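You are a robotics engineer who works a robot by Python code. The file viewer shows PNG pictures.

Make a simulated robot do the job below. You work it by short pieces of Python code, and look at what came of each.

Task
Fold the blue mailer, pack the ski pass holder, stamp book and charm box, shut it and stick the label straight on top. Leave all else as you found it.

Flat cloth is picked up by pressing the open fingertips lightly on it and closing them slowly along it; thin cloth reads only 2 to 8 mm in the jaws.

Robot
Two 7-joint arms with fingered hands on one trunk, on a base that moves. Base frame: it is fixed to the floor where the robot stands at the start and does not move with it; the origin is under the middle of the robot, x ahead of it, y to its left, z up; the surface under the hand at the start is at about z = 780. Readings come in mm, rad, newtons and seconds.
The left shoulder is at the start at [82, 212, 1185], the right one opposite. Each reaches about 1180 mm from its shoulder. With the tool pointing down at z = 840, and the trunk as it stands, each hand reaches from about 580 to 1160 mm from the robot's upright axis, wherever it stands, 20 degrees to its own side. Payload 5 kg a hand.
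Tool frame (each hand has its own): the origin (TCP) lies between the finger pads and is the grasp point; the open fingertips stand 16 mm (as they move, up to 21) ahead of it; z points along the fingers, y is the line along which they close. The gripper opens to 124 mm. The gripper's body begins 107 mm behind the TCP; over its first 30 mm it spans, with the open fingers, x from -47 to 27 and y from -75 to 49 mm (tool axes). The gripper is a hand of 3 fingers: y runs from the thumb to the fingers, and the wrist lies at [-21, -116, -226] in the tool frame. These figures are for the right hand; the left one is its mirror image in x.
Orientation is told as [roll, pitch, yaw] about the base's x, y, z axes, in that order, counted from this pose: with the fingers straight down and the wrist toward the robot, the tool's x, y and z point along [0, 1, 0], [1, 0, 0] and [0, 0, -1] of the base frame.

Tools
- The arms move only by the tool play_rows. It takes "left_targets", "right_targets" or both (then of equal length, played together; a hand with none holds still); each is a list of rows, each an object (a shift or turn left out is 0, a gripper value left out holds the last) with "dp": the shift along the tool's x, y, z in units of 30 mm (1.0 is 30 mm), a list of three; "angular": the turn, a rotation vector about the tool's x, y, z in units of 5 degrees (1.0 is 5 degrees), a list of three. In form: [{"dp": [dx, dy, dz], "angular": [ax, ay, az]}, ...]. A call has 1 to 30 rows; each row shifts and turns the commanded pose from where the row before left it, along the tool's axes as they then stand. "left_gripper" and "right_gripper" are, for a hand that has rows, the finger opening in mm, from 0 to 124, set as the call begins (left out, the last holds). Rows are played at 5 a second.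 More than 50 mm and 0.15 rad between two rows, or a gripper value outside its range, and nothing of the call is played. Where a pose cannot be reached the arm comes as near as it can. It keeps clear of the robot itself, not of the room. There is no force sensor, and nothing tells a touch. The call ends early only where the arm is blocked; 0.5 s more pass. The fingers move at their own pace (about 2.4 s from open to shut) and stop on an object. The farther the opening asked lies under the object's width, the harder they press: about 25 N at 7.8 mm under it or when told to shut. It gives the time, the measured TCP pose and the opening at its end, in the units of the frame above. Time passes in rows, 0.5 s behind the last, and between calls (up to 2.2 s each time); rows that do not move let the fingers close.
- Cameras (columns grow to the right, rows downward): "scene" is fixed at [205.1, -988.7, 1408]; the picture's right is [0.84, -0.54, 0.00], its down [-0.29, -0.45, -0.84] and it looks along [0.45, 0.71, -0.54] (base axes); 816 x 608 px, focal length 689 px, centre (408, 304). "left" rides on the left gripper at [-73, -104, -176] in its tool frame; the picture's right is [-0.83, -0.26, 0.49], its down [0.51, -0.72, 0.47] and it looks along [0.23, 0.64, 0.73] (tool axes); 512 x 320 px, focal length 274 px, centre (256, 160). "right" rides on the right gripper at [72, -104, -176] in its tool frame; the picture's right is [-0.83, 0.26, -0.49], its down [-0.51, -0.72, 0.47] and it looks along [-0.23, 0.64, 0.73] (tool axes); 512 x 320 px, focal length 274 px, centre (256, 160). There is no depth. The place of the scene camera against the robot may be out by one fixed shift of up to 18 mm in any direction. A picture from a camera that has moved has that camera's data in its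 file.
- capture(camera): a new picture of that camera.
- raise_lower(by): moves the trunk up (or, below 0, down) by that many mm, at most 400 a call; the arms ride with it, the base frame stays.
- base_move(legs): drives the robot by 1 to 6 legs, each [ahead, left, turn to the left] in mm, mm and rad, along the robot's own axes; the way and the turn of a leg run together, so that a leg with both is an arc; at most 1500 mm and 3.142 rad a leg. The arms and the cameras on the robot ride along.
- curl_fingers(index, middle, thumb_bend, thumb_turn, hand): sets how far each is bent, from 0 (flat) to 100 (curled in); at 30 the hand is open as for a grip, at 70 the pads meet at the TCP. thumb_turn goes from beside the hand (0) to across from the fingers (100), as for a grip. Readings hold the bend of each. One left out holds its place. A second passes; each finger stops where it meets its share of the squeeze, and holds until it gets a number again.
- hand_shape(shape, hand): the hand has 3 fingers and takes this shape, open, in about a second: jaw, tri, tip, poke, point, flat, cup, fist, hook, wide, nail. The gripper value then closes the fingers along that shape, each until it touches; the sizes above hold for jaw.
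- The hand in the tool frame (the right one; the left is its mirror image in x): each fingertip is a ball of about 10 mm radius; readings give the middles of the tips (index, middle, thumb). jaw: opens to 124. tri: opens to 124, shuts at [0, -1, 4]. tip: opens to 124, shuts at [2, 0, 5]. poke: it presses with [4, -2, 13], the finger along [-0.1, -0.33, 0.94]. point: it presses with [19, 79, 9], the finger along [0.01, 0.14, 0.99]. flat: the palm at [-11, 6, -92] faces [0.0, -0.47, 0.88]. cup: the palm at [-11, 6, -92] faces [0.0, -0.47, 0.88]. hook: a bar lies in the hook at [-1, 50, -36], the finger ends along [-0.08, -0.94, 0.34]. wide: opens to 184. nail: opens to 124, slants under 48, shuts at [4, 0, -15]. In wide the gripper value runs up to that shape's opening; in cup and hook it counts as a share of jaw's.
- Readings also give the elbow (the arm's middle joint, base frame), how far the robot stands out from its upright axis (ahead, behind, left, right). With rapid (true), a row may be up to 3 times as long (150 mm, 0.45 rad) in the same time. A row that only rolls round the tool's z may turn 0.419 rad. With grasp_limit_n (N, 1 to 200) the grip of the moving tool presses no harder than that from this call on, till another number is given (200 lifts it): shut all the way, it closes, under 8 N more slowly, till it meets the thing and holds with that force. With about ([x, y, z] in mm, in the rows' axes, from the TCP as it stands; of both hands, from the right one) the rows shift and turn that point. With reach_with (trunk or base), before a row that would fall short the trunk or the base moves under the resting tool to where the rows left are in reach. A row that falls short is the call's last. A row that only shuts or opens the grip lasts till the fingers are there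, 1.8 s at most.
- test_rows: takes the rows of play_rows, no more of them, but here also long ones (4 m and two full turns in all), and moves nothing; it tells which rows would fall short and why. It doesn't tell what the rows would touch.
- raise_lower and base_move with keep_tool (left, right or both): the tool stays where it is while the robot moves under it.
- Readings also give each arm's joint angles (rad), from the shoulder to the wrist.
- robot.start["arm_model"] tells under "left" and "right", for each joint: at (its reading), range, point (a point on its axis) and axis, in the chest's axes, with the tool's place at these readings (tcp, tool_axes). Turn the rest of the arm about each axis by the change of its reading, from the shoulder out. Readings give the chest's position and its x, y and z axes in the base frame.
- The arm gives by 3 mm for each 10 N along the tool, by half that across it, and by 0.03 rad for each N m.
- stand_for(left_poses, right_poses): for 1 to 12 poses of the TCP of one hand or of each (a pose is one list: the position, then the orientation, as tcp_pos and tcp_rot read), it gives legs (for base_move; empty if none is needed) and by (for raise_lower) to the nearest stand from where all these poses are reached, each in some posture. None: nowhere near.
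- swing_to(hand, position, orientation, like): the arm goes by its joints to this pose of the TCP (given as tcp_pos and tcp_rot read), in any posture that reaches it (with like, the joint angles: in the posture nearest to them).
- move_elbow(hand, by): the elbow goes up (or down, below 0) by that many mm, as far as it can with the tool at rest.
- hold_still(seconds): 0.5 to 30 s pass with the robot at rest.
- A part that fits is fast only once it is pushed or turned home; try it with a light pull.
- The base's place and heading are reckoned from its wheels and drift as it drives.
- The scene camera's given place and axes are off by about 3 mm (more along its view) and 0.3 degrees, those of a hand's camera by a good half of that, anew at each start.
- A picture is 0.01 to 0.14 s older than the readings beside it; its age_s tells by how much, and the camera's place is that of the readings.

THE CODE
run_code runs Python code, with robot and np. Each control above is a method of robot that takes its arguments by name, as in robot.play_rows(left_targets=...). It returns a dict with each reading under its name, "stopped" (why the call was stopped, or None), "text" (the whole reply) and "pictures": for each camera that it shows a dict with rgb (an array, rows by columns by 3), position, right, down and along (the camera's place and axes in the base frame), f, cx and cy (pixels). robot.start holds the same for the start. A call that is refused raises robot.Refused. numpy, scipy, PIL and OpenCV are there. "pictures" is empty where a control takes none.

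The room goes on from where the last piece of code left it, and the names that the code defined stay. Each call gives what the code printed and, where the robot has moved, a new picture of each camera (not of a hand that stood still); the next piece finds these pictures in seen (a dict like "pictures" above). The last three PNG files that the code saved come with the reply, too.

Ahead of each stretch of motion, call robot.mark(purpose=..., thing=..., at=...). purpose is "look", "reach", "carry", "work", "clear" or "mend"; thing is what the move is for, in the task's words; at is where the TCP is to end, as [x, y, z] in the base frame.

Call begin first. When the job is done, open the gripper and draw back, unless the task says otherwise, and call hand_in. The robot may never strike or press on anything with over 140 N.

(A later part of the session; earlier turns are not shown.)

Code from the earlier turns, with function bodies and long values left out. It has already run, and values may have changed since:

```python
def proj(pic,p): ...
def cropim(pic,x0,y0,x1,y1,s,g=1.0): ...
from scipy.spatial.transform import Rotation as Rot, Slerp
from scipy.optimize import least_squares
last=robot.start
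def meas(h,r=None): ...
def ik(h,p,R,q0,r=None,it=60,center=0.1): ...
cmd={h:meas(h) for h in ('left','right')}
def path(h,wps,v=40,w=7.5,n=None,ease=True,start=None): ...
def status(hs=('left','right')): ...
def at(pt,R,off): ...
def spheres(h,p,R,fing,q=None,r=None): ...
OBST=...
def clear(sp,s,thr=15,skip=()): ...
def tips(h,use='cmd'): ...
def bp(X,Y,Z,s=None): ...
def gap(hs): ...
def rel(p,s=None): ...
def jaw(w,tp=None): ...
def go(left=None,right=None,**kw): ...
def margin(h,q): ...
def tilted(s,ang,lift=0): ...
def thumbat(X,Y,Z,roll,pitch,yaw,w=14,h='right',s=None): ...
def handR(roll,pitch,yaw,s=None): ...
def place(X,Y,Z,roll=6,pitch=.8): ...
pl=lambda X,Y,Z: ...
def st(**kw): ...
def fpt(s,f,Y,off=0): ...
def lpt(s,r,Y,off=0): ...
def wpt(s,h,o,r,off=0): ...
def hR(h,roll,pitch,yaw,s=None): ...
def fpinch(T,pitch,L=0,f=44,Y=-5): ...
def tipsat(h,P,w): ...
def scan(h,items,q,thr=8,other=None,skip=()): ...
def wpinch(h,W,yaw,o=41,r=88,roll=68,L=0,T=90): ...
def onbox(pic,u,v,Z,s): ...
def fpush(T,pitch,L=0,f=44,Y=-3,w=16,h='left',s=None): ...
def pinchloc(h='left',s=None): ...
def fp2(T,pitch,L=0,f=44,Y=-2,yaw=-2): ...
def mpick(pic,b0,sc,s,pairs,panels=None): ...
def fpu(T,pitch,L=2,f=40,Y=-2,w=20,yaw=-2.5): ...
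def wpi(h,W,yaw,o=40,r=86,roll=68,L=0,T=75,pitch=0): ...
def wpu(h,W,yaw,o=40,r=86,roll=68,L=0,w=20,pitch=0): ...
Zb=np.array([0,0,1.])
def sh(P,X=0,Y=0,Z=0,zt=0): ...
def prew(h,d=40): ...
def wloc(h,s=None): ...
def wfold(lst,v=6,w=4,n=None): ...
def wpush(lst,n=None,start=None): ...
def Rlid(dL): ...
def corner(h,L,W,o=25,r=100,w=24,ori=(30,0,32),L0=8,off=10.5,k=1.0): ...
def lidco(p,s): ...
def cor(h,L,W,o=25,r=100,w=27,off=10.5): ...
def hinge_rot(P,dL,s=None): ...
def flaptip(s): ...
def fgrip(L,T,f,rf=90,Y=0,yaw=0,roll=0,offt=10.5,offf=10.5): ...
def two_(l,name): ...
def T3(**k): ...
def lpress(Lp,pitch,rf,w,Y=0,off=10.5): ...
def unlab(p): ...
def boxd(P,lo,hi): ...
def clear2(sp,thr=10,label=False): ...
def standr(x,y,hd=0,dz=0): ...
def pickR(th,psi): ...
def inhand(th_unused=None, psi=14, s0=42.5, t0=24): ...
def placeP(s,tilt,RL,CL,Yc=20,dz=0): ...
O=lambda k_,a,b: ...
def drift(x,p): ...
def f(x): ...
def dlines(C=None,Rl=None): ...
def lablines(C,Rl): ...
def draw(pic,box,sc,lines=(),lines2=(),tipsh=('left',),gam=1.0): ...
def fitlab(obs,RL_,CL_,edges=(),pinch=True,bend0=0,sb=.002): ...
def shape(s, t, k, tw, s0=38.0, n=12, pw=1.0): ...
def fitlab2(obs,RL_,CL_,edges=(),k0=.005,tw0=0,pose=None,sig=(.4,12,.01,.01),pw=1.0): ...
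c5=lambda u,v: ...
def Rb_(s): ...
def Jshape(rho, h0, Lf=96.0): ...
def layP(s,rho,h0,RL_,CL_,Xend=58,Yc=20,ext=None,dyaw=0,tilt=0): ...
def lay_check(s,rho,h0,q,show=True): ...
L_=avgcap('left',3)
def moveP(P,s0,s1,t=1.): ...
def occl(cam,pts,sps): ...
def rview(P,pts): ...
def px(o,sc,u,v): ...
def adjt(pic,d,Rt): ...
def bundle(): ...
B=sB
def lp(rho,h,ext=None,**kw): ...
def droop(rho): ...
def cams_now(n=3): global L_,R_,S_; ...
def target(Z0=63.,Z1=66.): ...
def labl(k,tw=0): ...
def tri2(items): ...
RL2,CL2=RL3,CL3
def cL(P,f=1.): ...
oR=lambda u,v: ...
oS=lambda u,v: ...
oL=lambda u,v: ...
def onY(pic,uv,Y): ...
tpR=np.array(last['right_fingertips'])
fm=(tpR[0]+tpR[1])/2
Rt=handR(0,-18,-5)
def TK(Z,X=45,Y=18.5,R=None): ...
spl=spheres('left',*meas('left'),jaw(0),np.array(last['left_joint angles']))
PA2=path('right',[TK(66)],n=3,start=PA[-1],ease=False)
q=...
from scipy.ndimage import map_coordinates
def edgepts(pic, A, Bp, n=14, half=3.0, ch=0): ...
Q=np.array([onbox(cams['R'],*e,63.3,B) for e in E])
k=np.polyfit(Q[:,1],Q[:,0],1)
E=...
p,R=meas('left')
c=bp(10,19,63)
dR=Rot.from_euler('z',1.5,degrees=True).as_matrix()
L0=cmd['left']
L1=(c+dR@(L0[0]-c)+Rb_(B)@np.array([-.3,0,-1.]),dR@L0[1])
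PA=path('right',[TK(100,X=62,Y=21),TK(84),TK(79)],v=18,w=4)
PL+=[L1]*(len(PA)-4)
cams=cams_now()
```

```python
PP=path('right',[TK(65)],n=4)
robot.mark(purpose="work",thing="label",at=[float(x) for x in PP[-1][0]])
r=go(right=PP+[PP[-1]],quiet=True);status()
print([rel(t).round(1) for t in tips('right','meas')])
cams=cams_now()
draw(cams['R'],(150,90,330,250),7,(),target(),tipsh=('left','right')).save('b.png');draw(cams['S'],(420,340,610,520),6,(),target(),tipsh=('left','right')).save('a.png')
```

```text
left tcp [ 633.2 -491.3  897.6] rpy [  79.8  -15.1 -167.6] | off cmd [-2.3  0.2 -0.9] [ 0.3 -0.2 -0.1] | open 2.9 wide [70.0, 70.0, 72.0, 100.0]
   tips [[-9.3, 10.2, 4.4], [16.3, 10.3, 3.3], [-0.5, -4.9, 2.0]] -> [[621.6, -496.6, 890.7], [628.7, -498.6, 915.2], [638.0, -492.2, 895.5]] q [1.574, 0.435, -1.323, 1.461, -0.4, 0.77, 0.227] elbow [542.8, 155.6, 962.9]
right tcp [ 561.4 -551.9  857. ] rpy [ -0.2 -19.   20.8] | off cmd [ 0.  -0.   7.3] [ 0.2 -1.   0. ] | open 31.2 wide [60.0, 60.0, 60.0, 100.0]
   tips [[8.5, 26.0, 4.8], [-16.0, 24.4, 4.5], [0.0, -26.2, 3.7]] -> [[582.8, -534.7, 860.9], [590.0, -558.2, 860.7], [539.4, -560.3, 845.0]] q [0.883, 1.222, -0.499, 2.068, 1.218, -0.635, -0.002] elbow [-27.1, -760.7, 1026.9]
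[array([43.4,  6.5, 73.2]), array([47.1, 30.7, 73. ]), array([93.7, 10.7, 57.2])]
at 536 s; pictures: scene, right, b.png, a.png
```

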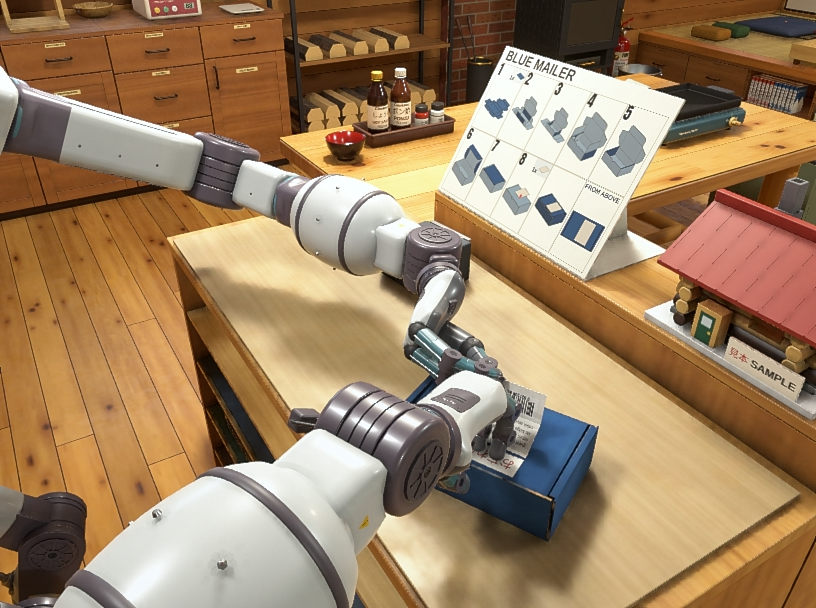

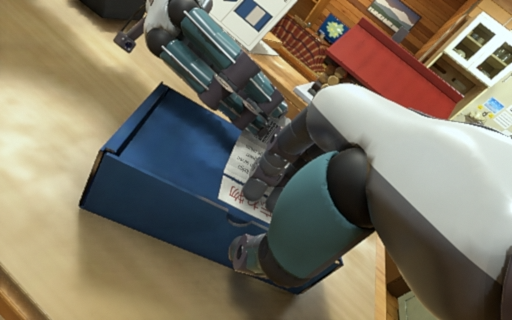

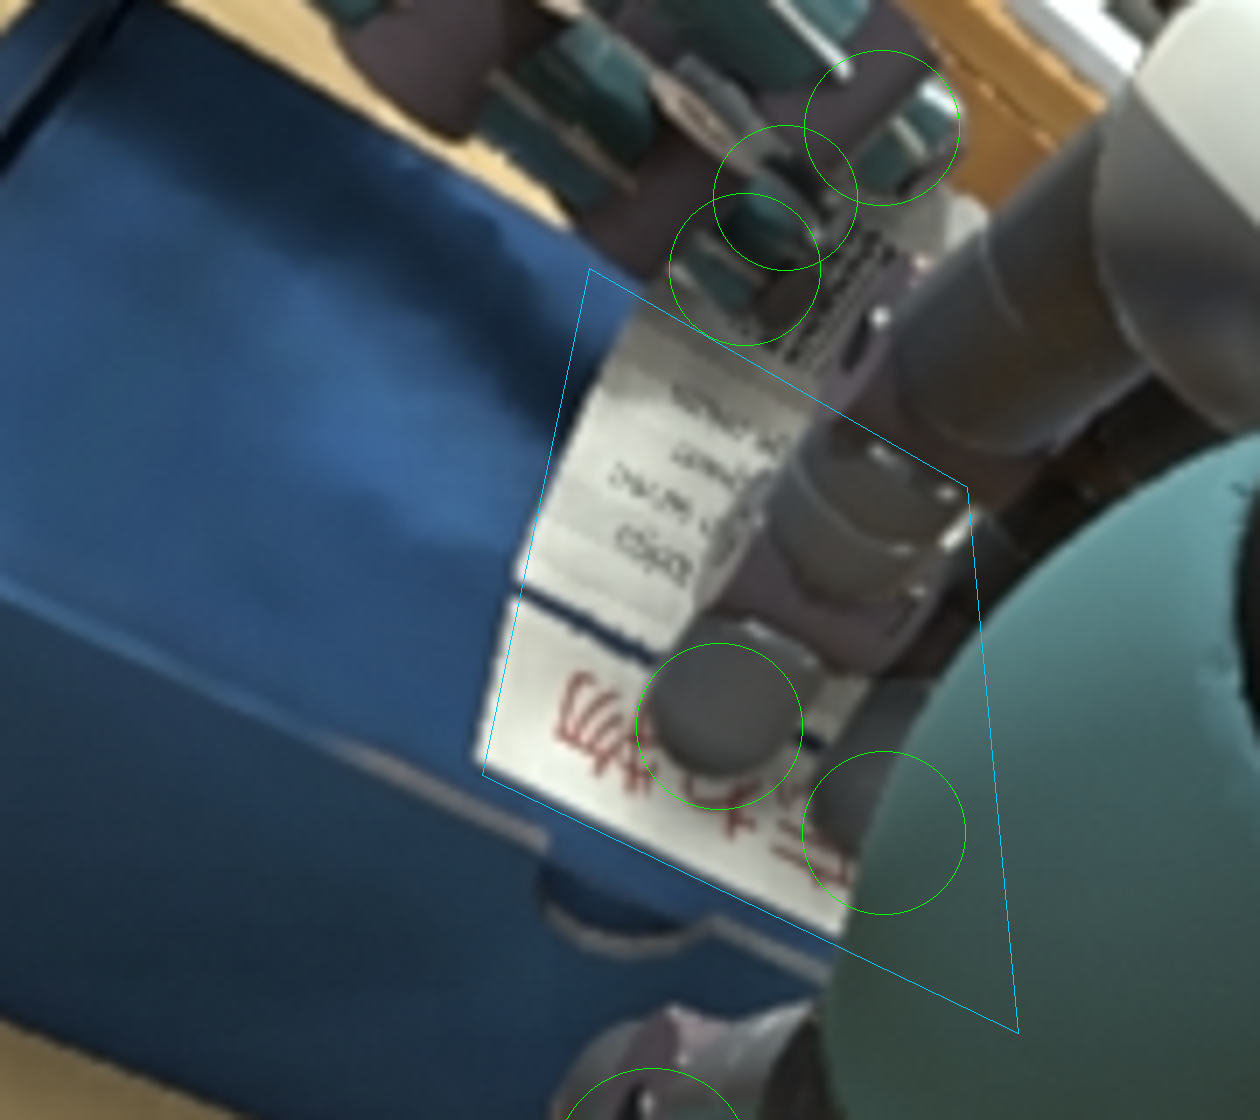

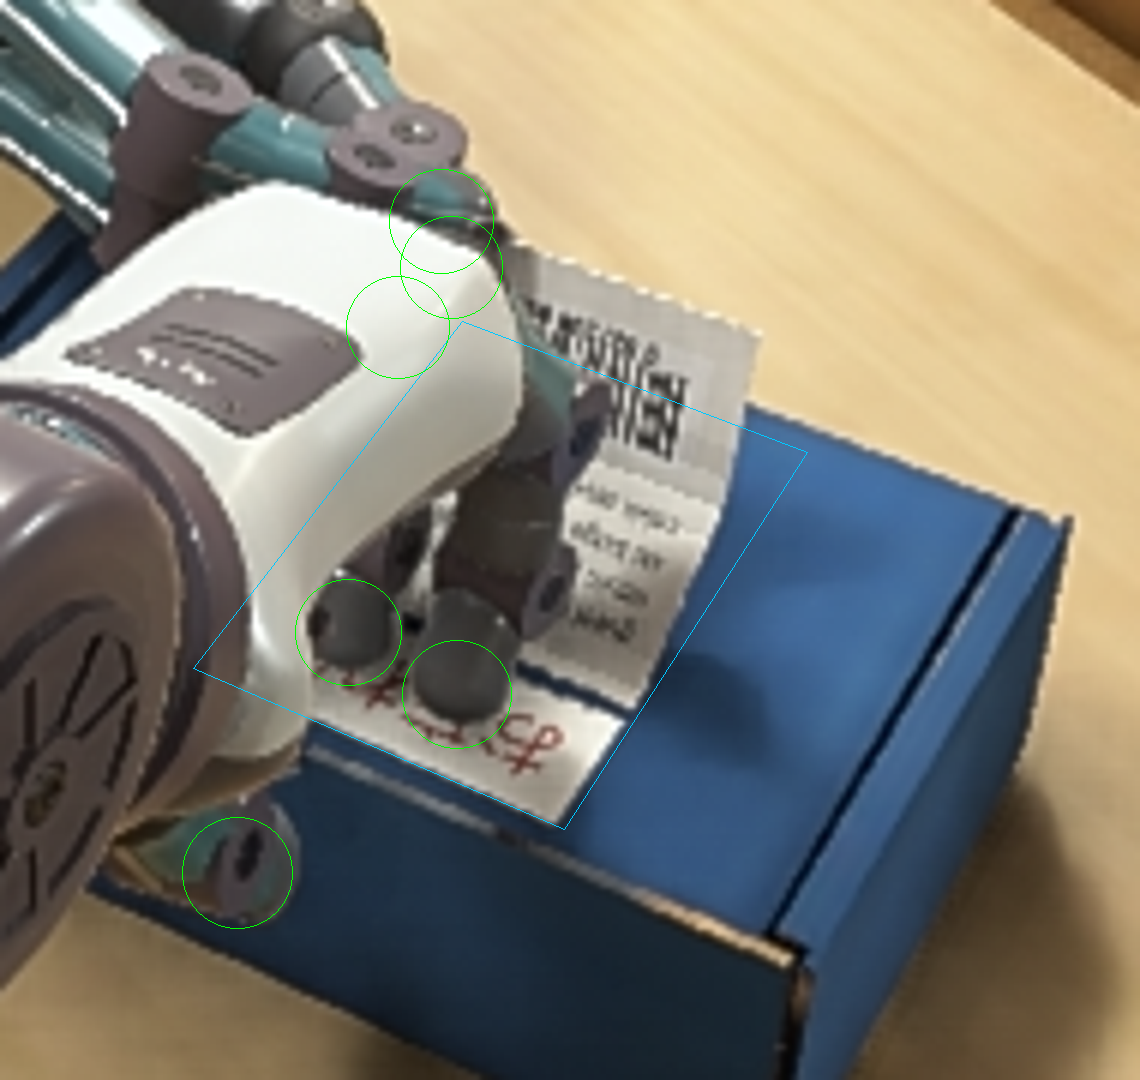

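```python
L0=cmd['left'];Rb=Rb_(B)
Lw=[(L0[0]+Rb@np.array(d,float),L0[1]) for d in [(-4,-14,1),(-8,-42,14),(-10,-70,45)]]
PL=[L0,L0]+path('left',Lw,v=16,w=5)
qL=np.array(last['left_joint angles']);spr=spheres('right',*meas('right'),jaw(30),np.array(last['right_joint angles']))
for i,(p,R) in enumerate(PL):
    qL,e=ik('left',p,R,qL,center=.02,it=25);w=min(40,10.4*(i+1));sp=spheres('left',p,R,jaw(w),qL);print(rel(p).round(0),round(e,1),clear2(sp,25),clear(sp,B,15,skip=tuple(OBST)),gap([sp,spr]))
PRr=[TK(67.5),TK(69.8)]+[TK(69.8)]*(len(PL)-2)
```

```text
[-23. -10. 111.] 0.0 {('cam', 'mat'): 13.6, ('cam', 'table'): 21.4} {} (23.1, 'index', 'index')
[-23. -10. 111.] 0.0 {('cam', 'mat'): 13.6, ('cam', 'table'): 21.4} {} (18.9, 'index', 'index')
[-25. -17. 111.] 0.0 {('cam', 'mat'): 14.0, ('cam', 'table'): 21.8} {} (21.0, 'index', 'index')
[-28. -31. 114.] 0.0 {('cam', 'mat'): 16.5, ('cam', 'table'): 24.3} {} (30.5, 'index', 'index')
[-30. -44. 120.] 0.0 {('cam', 'mat'): 23.0} {} (42.4, 'index', 'index')
[-31. -57. 128.] 0.0 {} {} (53.8, 'index', 'index')
[-32. -67. 139.] 0.0 {} {} (63.2, 'middle', 'palm')
[-33. -76. 150.] 0.0 {} {} (71.4, 'middle', 'palm')
[-33. -80. 156.] 0.0 {} {} (74.6, 'index', 'palm')
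at 536 s; pictures: none, as the robot has not moved
```

```python
robot.mark(purpose="clear",thing="label",at=[float(x) for x in PL[-1][0]])
r=go(left=PL,right=PRr,lg=40,quiet=True);status()
print([rel(t).round(1) for t in tips('right','meas')])
cams=cams_now()
draw(cams['R'],(150,90,330,250),7,(),target(),tipsh=()).save('b.png');draw(cams['S'],(420,340,610,520),6,(),target(),tipsh=()).save('a.png')
```

```text
left tcp [ 611.9 -426.8  943.8] rpy [  79.8  -15.1 -167.5] | off cmd [-2.3 -2.7  0.3] [ 0.3 -0.2  0. ] | open 40.7 wide [57.0, 57.0, 57.0, 100.0]
   tips [[-8.7, 28.9, 5.7], [16.0, 29.3, 4.8], [-0.4, -32.0, 3.1]] -> [[583.1, -437.4, 942.1], [589.7, -439.5, 965.8], [642.5, -423.1, 934.5]] q [1.602, 0.597, -1.319, 1.672, -0.377, 0.721, 0.283] elbow [538.1, 231.5, 990.3]
right tcp [ 560.4 -551.1  858.1] rpy [ -0.2 -18.6  20.8] | off cmd [-1.   0.8  3.6] [ 0.1 -0.6  0. ] | open 30.7 wide [60.0, 60.0, 60.0, 100.0]
   tips [[8.5, 26.0, 4.8], [-15.7, 25.7, 5.6], [0.0, -26.2, 3.7]] -> [[581.9, -533.9, 861.8], [590.4, -556.5, 861.0], [538.3, -559.5, 846.2]] q [0.89, 1.22, -0.499, 2.072, 1.218, -0.648, 0.002] elbow [-25.3, -758.7, 1027.3]
[array([43.9,  5.3, 74.1]), array([46. , 29.4, 73.3]), array([94.3,  9.5, 58.5])]
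at 538 s; pictures: scene, left, b.png, a.png
```

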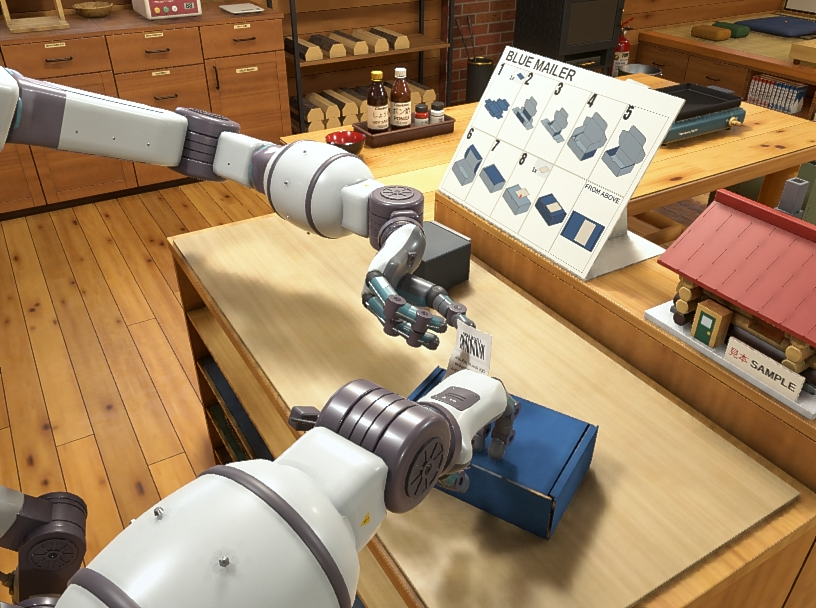

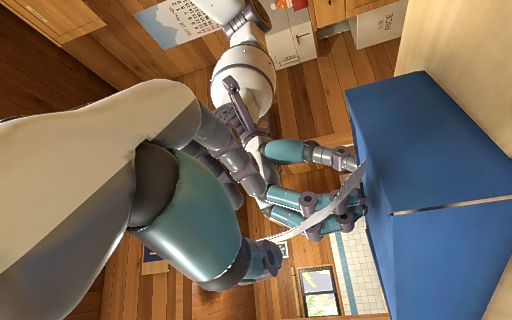

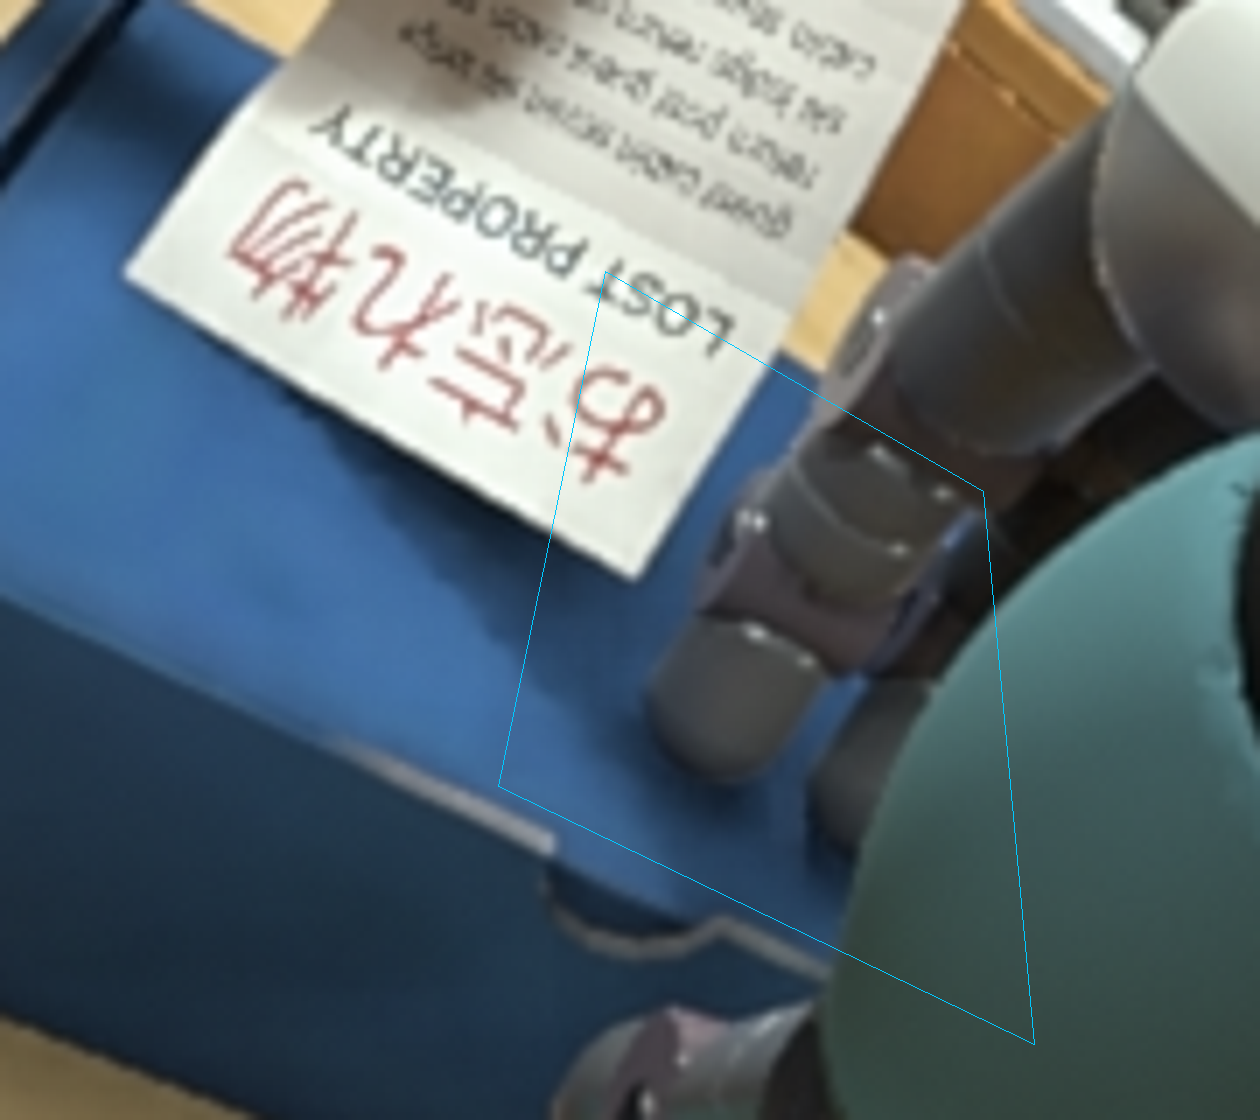

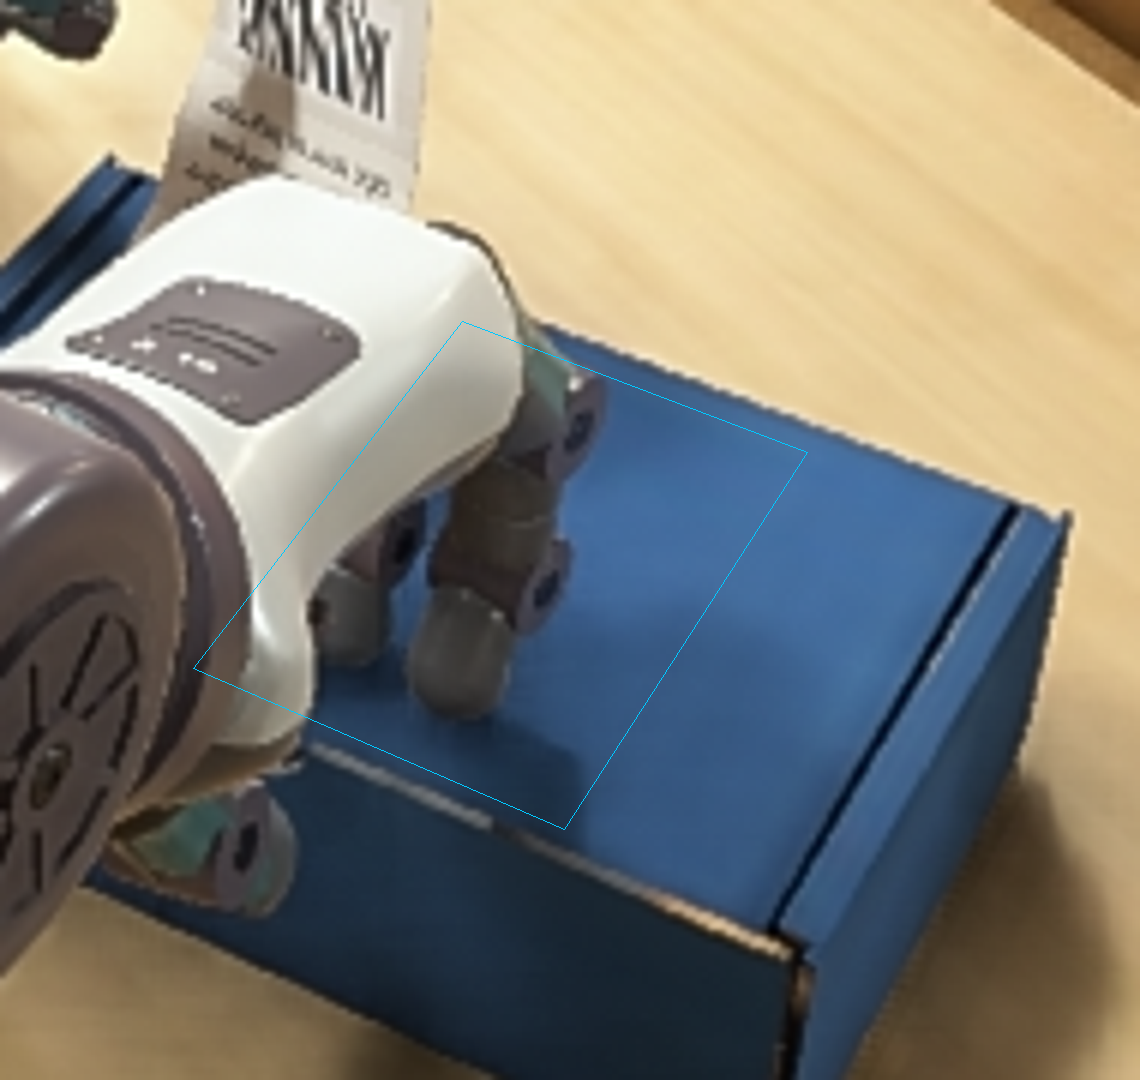

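```python
draw(cams['L'],(215,130,395,300),7,(),(),tipsh=('left','right')).save('c.png')
draw(cams['S'],(400,290,530,410),9,(),(),tipsh=('left',)).save('a.png')
draw(cams['R'],(130,0,350,200),6,(),(),tipsh=('left',)).save('b.png')
print([rel(t).round(1) for t in tips('left','meas')]);print(last['text'][:1500])
```

```text
[array([  0.9, -81.1, 154.4]), array([ -4.1, -76.4, 178.1]), array([-58.7, -68.3, 146.8])]
time: 537.9
left_tcp_pos: [611.9, -426.8, 943.8]
left_tcp_rot: [1.393, -0.264, -2.923]
left_opening: 40.7
left_shape: wide
left_bend: [57.0, 57.0, 57.0, 100.0]
left_fingertips: [[-8.7, 28.9, 5.7], [16.0, 29.3, 4.8], [-0.4, -32.0, 3.1]]
left_joint angles: [1.602, 0.597, -1.319, 1.672, -0.377, 0.721, 0.283]
left_elbow: [538.1, 231.5, 990.3]
right_tcp_pos: [560.4, -551.1, 858.1]
right_tcp_rot: [-0.003, -0.325, 0.363]
right_opening: 30.7
right_shape: wide
right_bend: [60.0, 60.0, 60.0, 100.0]
right_fingertips: [[8.5, 26.0, 4.8], [-15.7, 25.7, 5.6], [0.0, -26.2, 3.7]]
right_joint angles: [0.89, 1.22, -0.499, 2.072, 1.218, -0.648, 0.002]
right_elbow: [-25.3, -758.7, 1027.3]
left joints allow a turn about the tool's z of: [2.618, -4.887]
right joints allow a turn about the tool's z of: [1.745, -3.316]
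trunk travel left (down, up): [-379.0, 184.0]
robot x, y, heading: [-16.5, -83.4, -0.279]
stands out: [762.0, 278.0, 540.0, 748.0]
chest position: [47.5, -99.3, 1194.7]
chest axes: [[0.8249, -0.2335, -0.5148], [0.2723, 0.9622, -0.0002], [0.4954, -0.14, 0.8573]]
at 538 s; pictures: c.png, a.png, b.png
```

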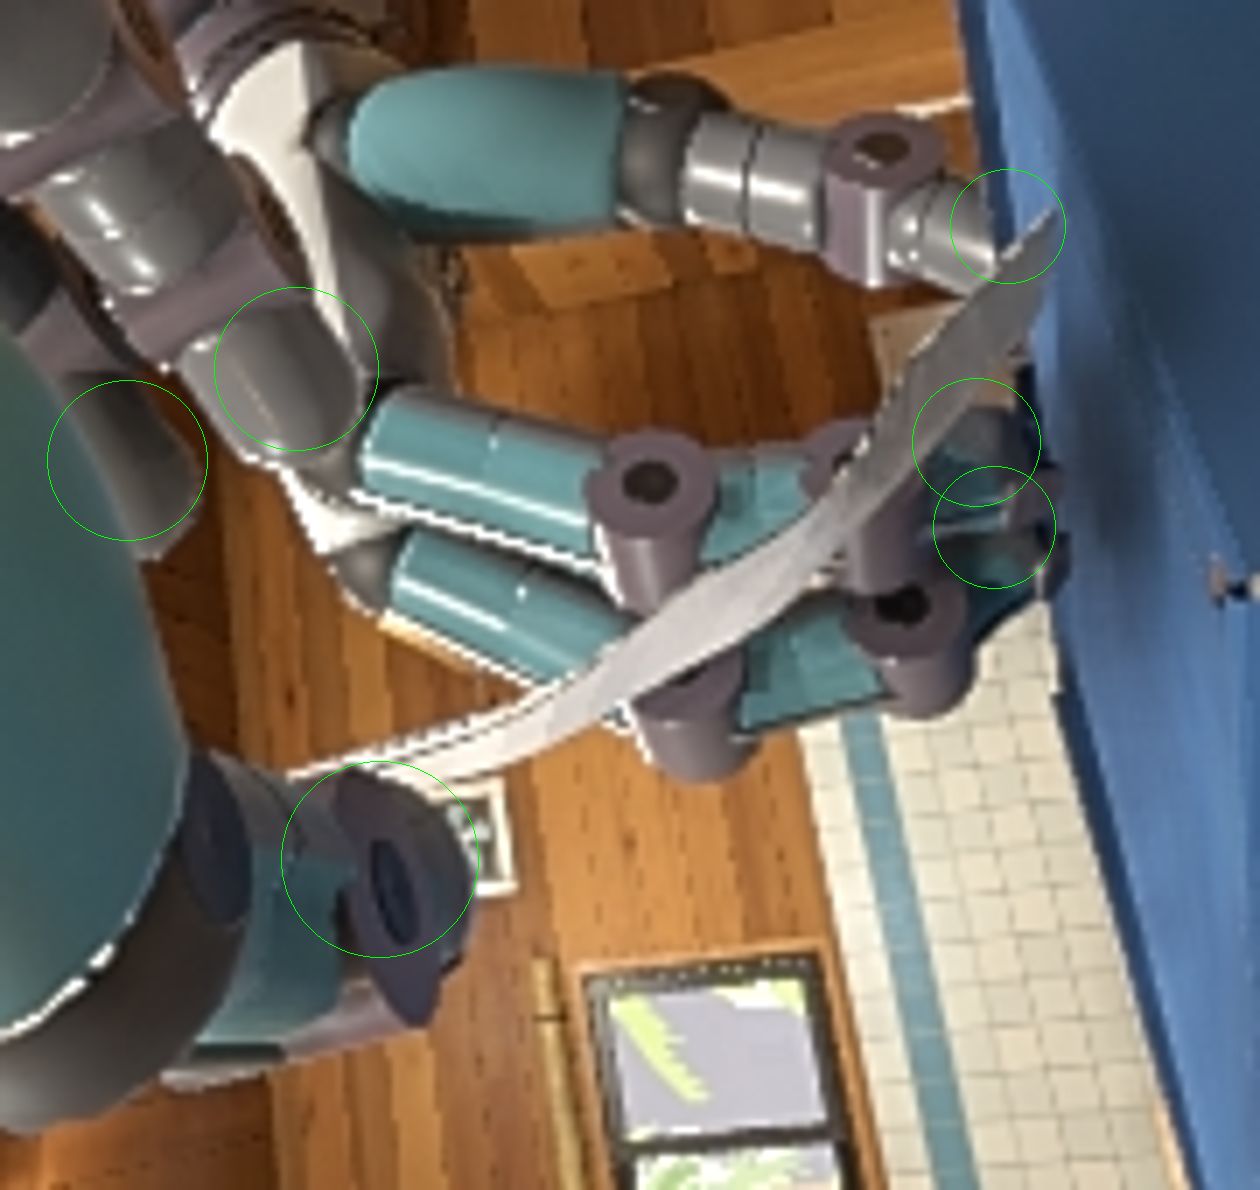

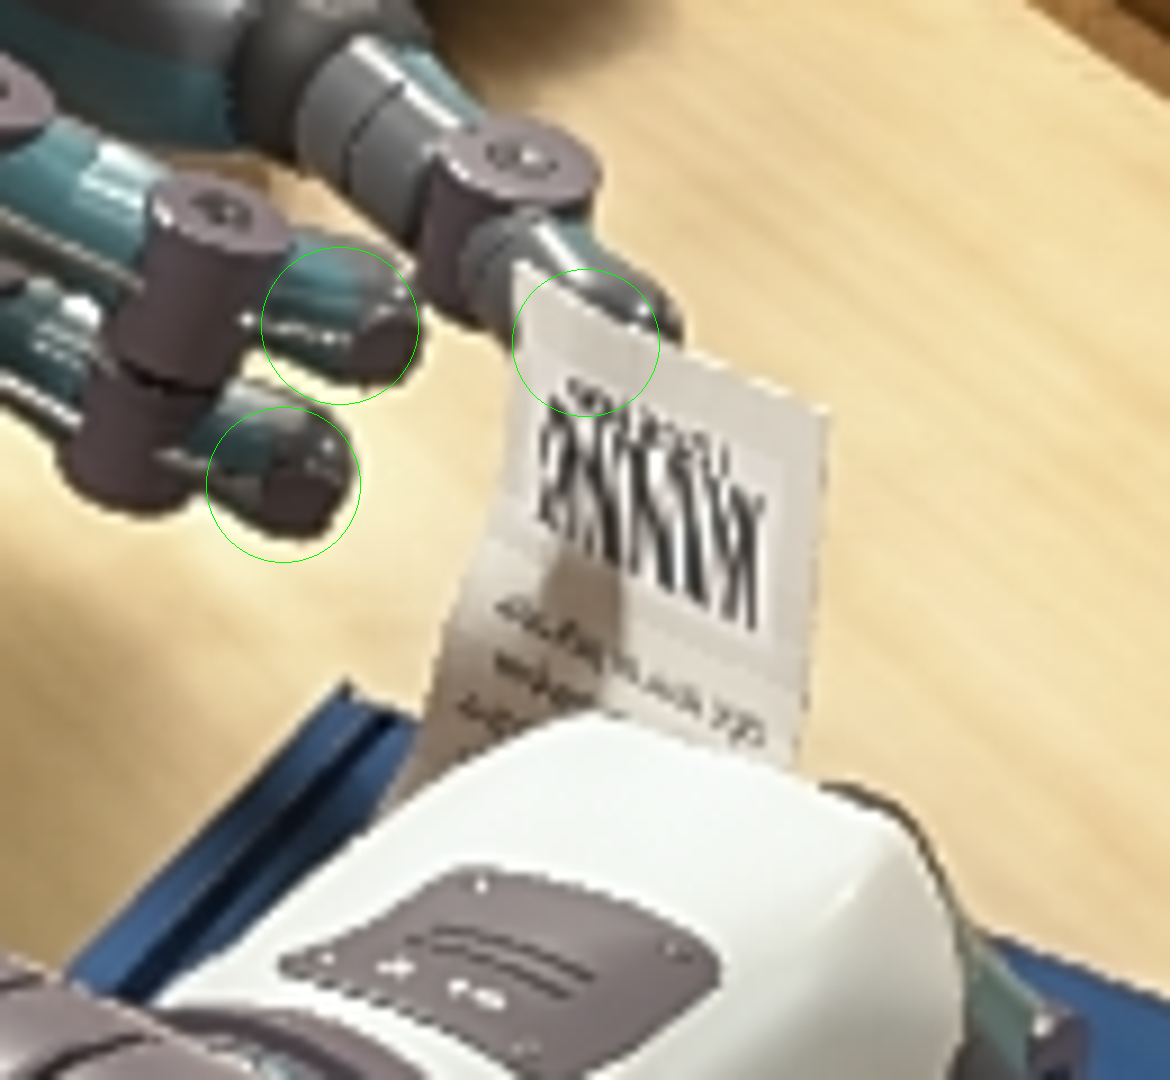

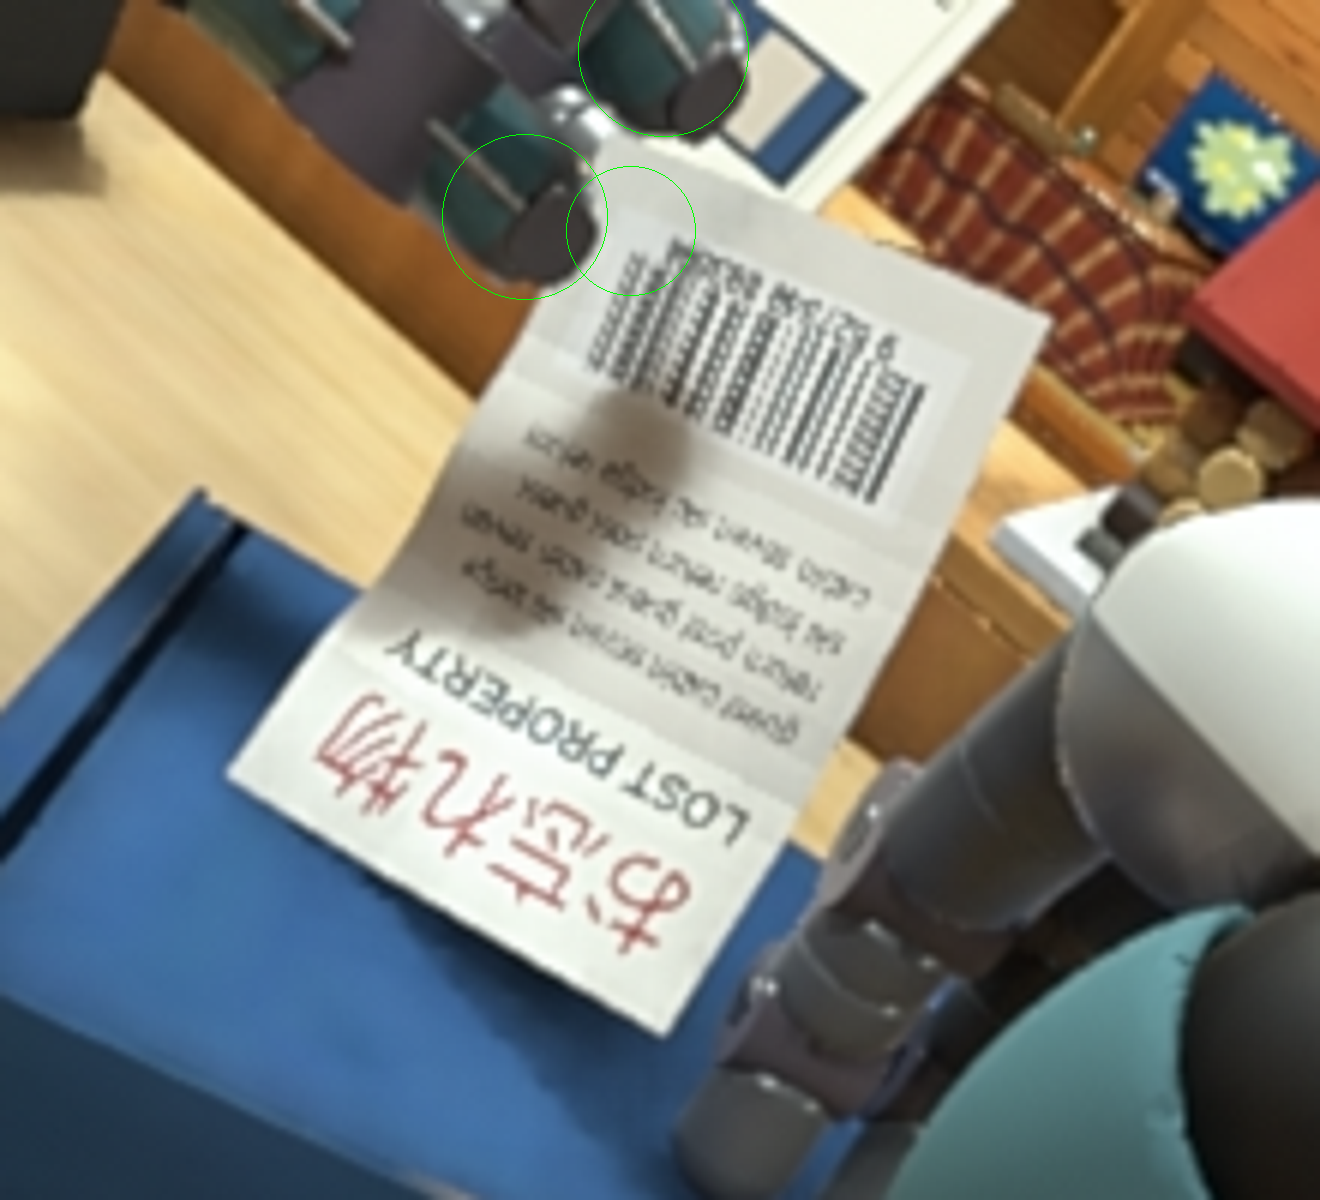

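```python
oR=lambda u,v:px((130,0),6,u,v);oS=lambda u,v:px((400,290),9,u,v);oL=lambda u,v:px((215,130),7,u,v)
def chain(x,s,t,H):
    # x: rotvec(3), origin(3) of the tab frame, hinge angles; H: hinge places along s (descending)
    R=Rot.from_rotvec(x[:3]).as_matrix();p=x[3:6].copy();s0=46.
    for h,a in zip(H,x[6:]):
        if s>=h:break
        p=p+R[:,0]*(h-s0);s0=h;R=R@Rot.from_rotvec([0,a,0]).as_matrix()
    return p+R[:,0]*(s-s0)+R[:,1]*t
def fitchain(obs,edges,x0,H,sa=.3,plane=()):
    ss=np.r_[58,H,-58]
    def f(x):
        r=[]
        for pic,(s,t),uv in obs:r+=list((proj(pic,chain(x,s,t,H))-uv)/.6)
        E={t:np.array([chain(x,s,t,H) for s in ss]) for t in(38.2,-38.2)}
        for pic,t,uv in edges:
            U=proj(pic,E[t]);a=U[:-1];d=U[1:]-a;k=np.clip(((uv-a)*d).sum(1)/(d*d).sum(1),0,1);i=np.linalg.norm(a+k[:,None]*d-uv,axis=1).argmin();w=uv-a[i]
            r.append((d[i,0]*w[1]-d[i,1]*w[0])/np.linalg.norm(d[i])/.6)
        for (s,t),Z in plane:r.append((rel(chain(x,s,t,H))[2]-Z)/.7)
        return np.r_[r,(x[:3]-x0[:3])/.4,(x[3:6]-x0[3:6])/20,(x[6:]-x0[6:])/sa]
    so=least_squares(f,x0,x_scale=np.r_[[.1]*3,[3]*3,[.1]*len(H)],loss='soft_l1');x=so.x
    print('res',so.fun[:-len(x)].round(1));print('hinges',np.degrees(x[6:]).round(1))
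    print('tab axes (box)',(Rb_(B).T@Rot.from_rotvec(x[:3]).as_matrix()).T.round(3).tolist())
    for t in(38.2,-38.2):print([rel(chain(x,s,t,H)).round(1).tolist() for s in ss])
    ln=[chain(x,s,-38.2,H) for s in ss]+[chain(x,s,38.2,H) for s in ss[::-1]]
    return x,[ln+ln[:1]]+[[chain(x,h,-38.2,H),chain(x,h,38.2,H)] for h in H]
obs=[(cams['R'],(-58,38.2),oR(226,774)),(cams['R'],(-58,-38.2),oR(665,1038)),(cams['R'],(58,-38.2),oR(1054,321)),(cams['S'],(58,38.2),oS(516,259)),(cams['S'],(58,-38.2),oS(833,413)),
     (cams['L'],(-58,38.2),oL(1057,208)),(cams['L'],(58,38.2),oL(287,775))]
edges=[(cams['L'],38.2,oL(*uv)) for uv in[(905,372),(845,465),(800,515),(700,570),(610,650),(530,695),(470,720)]]+[(cams['L'],-38.2,oL(*uv)) for uv in[(1030,335),(830,560),(740,640),(545,745),(450,778)]]
edges+=[(cams['R'],38.2,oR(*uv)) for uv in[(325,630),(410,530),(475,405),(535,300)]]+[(cams['R'],-38.2,oR(*uv)) for uv in[(785,845),(845,735),(1000,420)]]+[(cams['S'],38.2,oS(490,535)),(cams['S'],38.2,oS(440,640)),(cams['S'],-38.2,oS(805,700))]
p,R=meas('left');Rb=Rb_(B);u=Zb*.99-Rb[:,0]*.1;v=-Rb[:,1];R0=Rot.from_matrix(np.c_[u,v,np.cross(u,v)]).as_rotvec()
H=np.array([29.,14.5,0,-14.5,-29.]);x0=np.r_[R0,bp(-48,-42,147),np.full(len(H),.15)]
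xc,ln=fitchain(obs,edges,x0,H)
draw(cams['L'],(215,130,395,300),7,ln,(),tipsh=()).save('c.png');draw(cams['R'],(130,0,350,200),6,ln,(),tipsh=()).save('b.png')
```

```text
res [  1.7   1.4  -1.7  -2.1   0.7   0.2  -3.7   0.2   1.   -0.2   8.6   0.2 -12.    0.1  -0.1  -5.4   0.2  -0.2   1.3  -0.1   0.7   1.8  10.8   1.3  -2.6  -5.9
   0.6   0.1   0.7  -0.4  -2.9  -0.3   2.8  -2.4  -0.1   1.8]
hinges [ 18.3   7.2 -17.2  42.4 -24.9]
tab axes (box) [[-0.225, -0.168, 0.96], [-0.435, -0.864, -0.253], [0.872, -0.474, 0.122]]
[[-54.6, -80.4, 158.3], [-48.1, -75.5, 130.4], [-41.0, -75.4, 117.8], [-32.6, -76.2, 106.0], [-27.6, -74.8, 92.5], [-15.7, -78.5, 85.0], [1.2, -80.1, 61.5]]
[[-21.4, -14.4, 177.6], [-14.9, -9.5, 149.8], [-7.8, -9.4, 137.1], [0.6, -10.1, 125.3], [5.6, -8.7, 111.8], [17.5, -12.5, 104.4], [34.4, -14.1, 80.8]]
at 538 s; pictures: c.png, b.png
```

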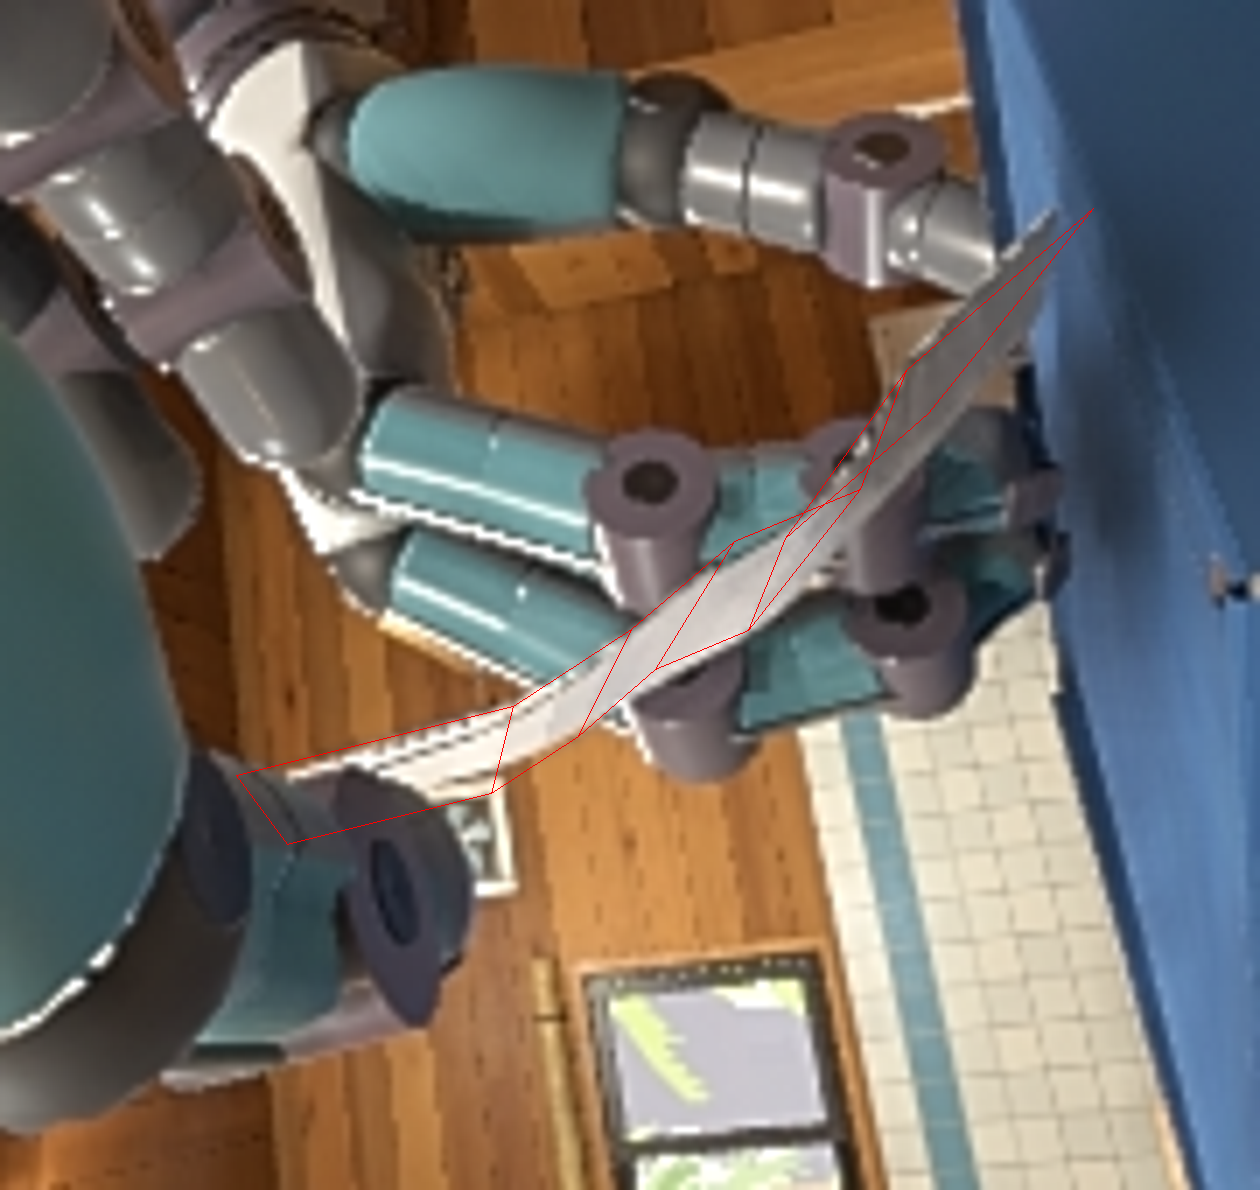

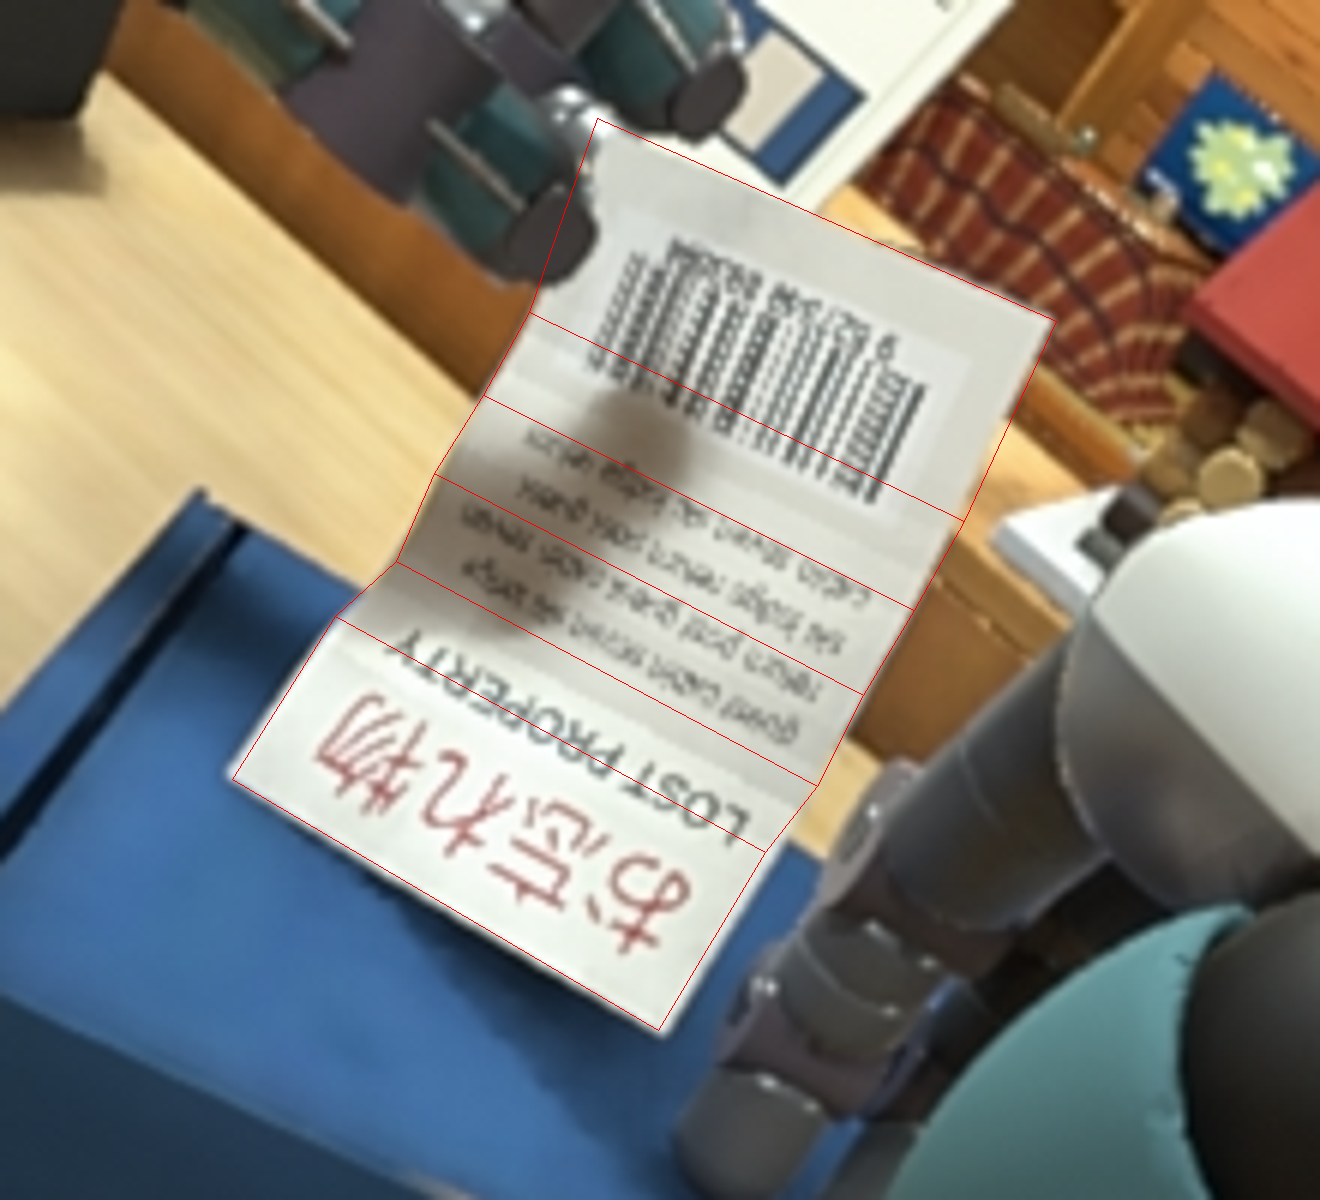

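```python
def T(*it):
    P=tri2(it);return rel(P).round(1),[np.linalg.norm(proj(c,P)-uv).round(1) for c,uv in it]
cR,cS,cLf=cams['R'],cams['S'],cams['L']
print('cam L',rel(cLf['position']).round(0),'cam R',rel(cR['position']).round(0))
for n,a in(('NL',oR(226,774)),('NR',oR(665,1038))):
    for b in[(1057,208),(1030,335)]:print(n,b,T((cR,a),(cLf,oL(*b))))
print('FR',T((cR,oR(1054,321)),(cS,oS(833,413))),'in L',(proj(cLf,tri2([(cR,oR(1054,321)),(cS,oS(833,413))]))-[215,130])*7)
print('FL',T((cS,oS(516,259)),(cLf,oL(287,775))),T((cS,oS(516,259)),(cR,oR(603,140))))
for Z in (64,66,70,75):print(Z,onbox(cR,*oR(226,774),Z,B).round(1),onbox(cR,*oR(665,1038),Z,B).round(1))
cropim(L_,270,140,380,260,11).save('c.png')
```

```text
cam L [-163. -238.   92.] cam R [215. -74. 208.]
NL (1057, 208) (array([  3.2, -80.6,  64.3]), [np.float64(1.3), np.float64(1.4)])
NL (1030, 335) (array([ -4.9, -77.1,  65.7]), [np.float64(8.9), np.float64(10.4)])
NR (1057, 208) (array([ 45.9, -23.5,  70.4]), [np.float64(21.7), np.float64(17.4)])
NR (1030, 335) (array([ 36.2, -16.4,  71.8]), [np.float64(10.9), np.float64(9.1)])
FR (array([-20.9, -14.9, 177.6]), [np.float64(0.0), np.float64(0.0)]) in L [286.7 839. ]
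FL (array([-56.8, -79.7, 154.8]), [np.float64(2.1), np.float64(3.7)]) (array([-58.6, -78.9, 156. ]), [np.float64(0.6), np.float64(1.0)])
64 [  4.4 -81.2  64. ] [11.4 -4.9 64. ]
66 [  7.3 -81.1  66. ] [14.2 -5.9 66. ]
70 [ 13.1 -80.9  70. ] [19.9 -7.8 70. ]
75 [ 20.5 -80.7  75. ] [ 27.  -10.2  75. ]
at 538 s; pictures: c.png
```

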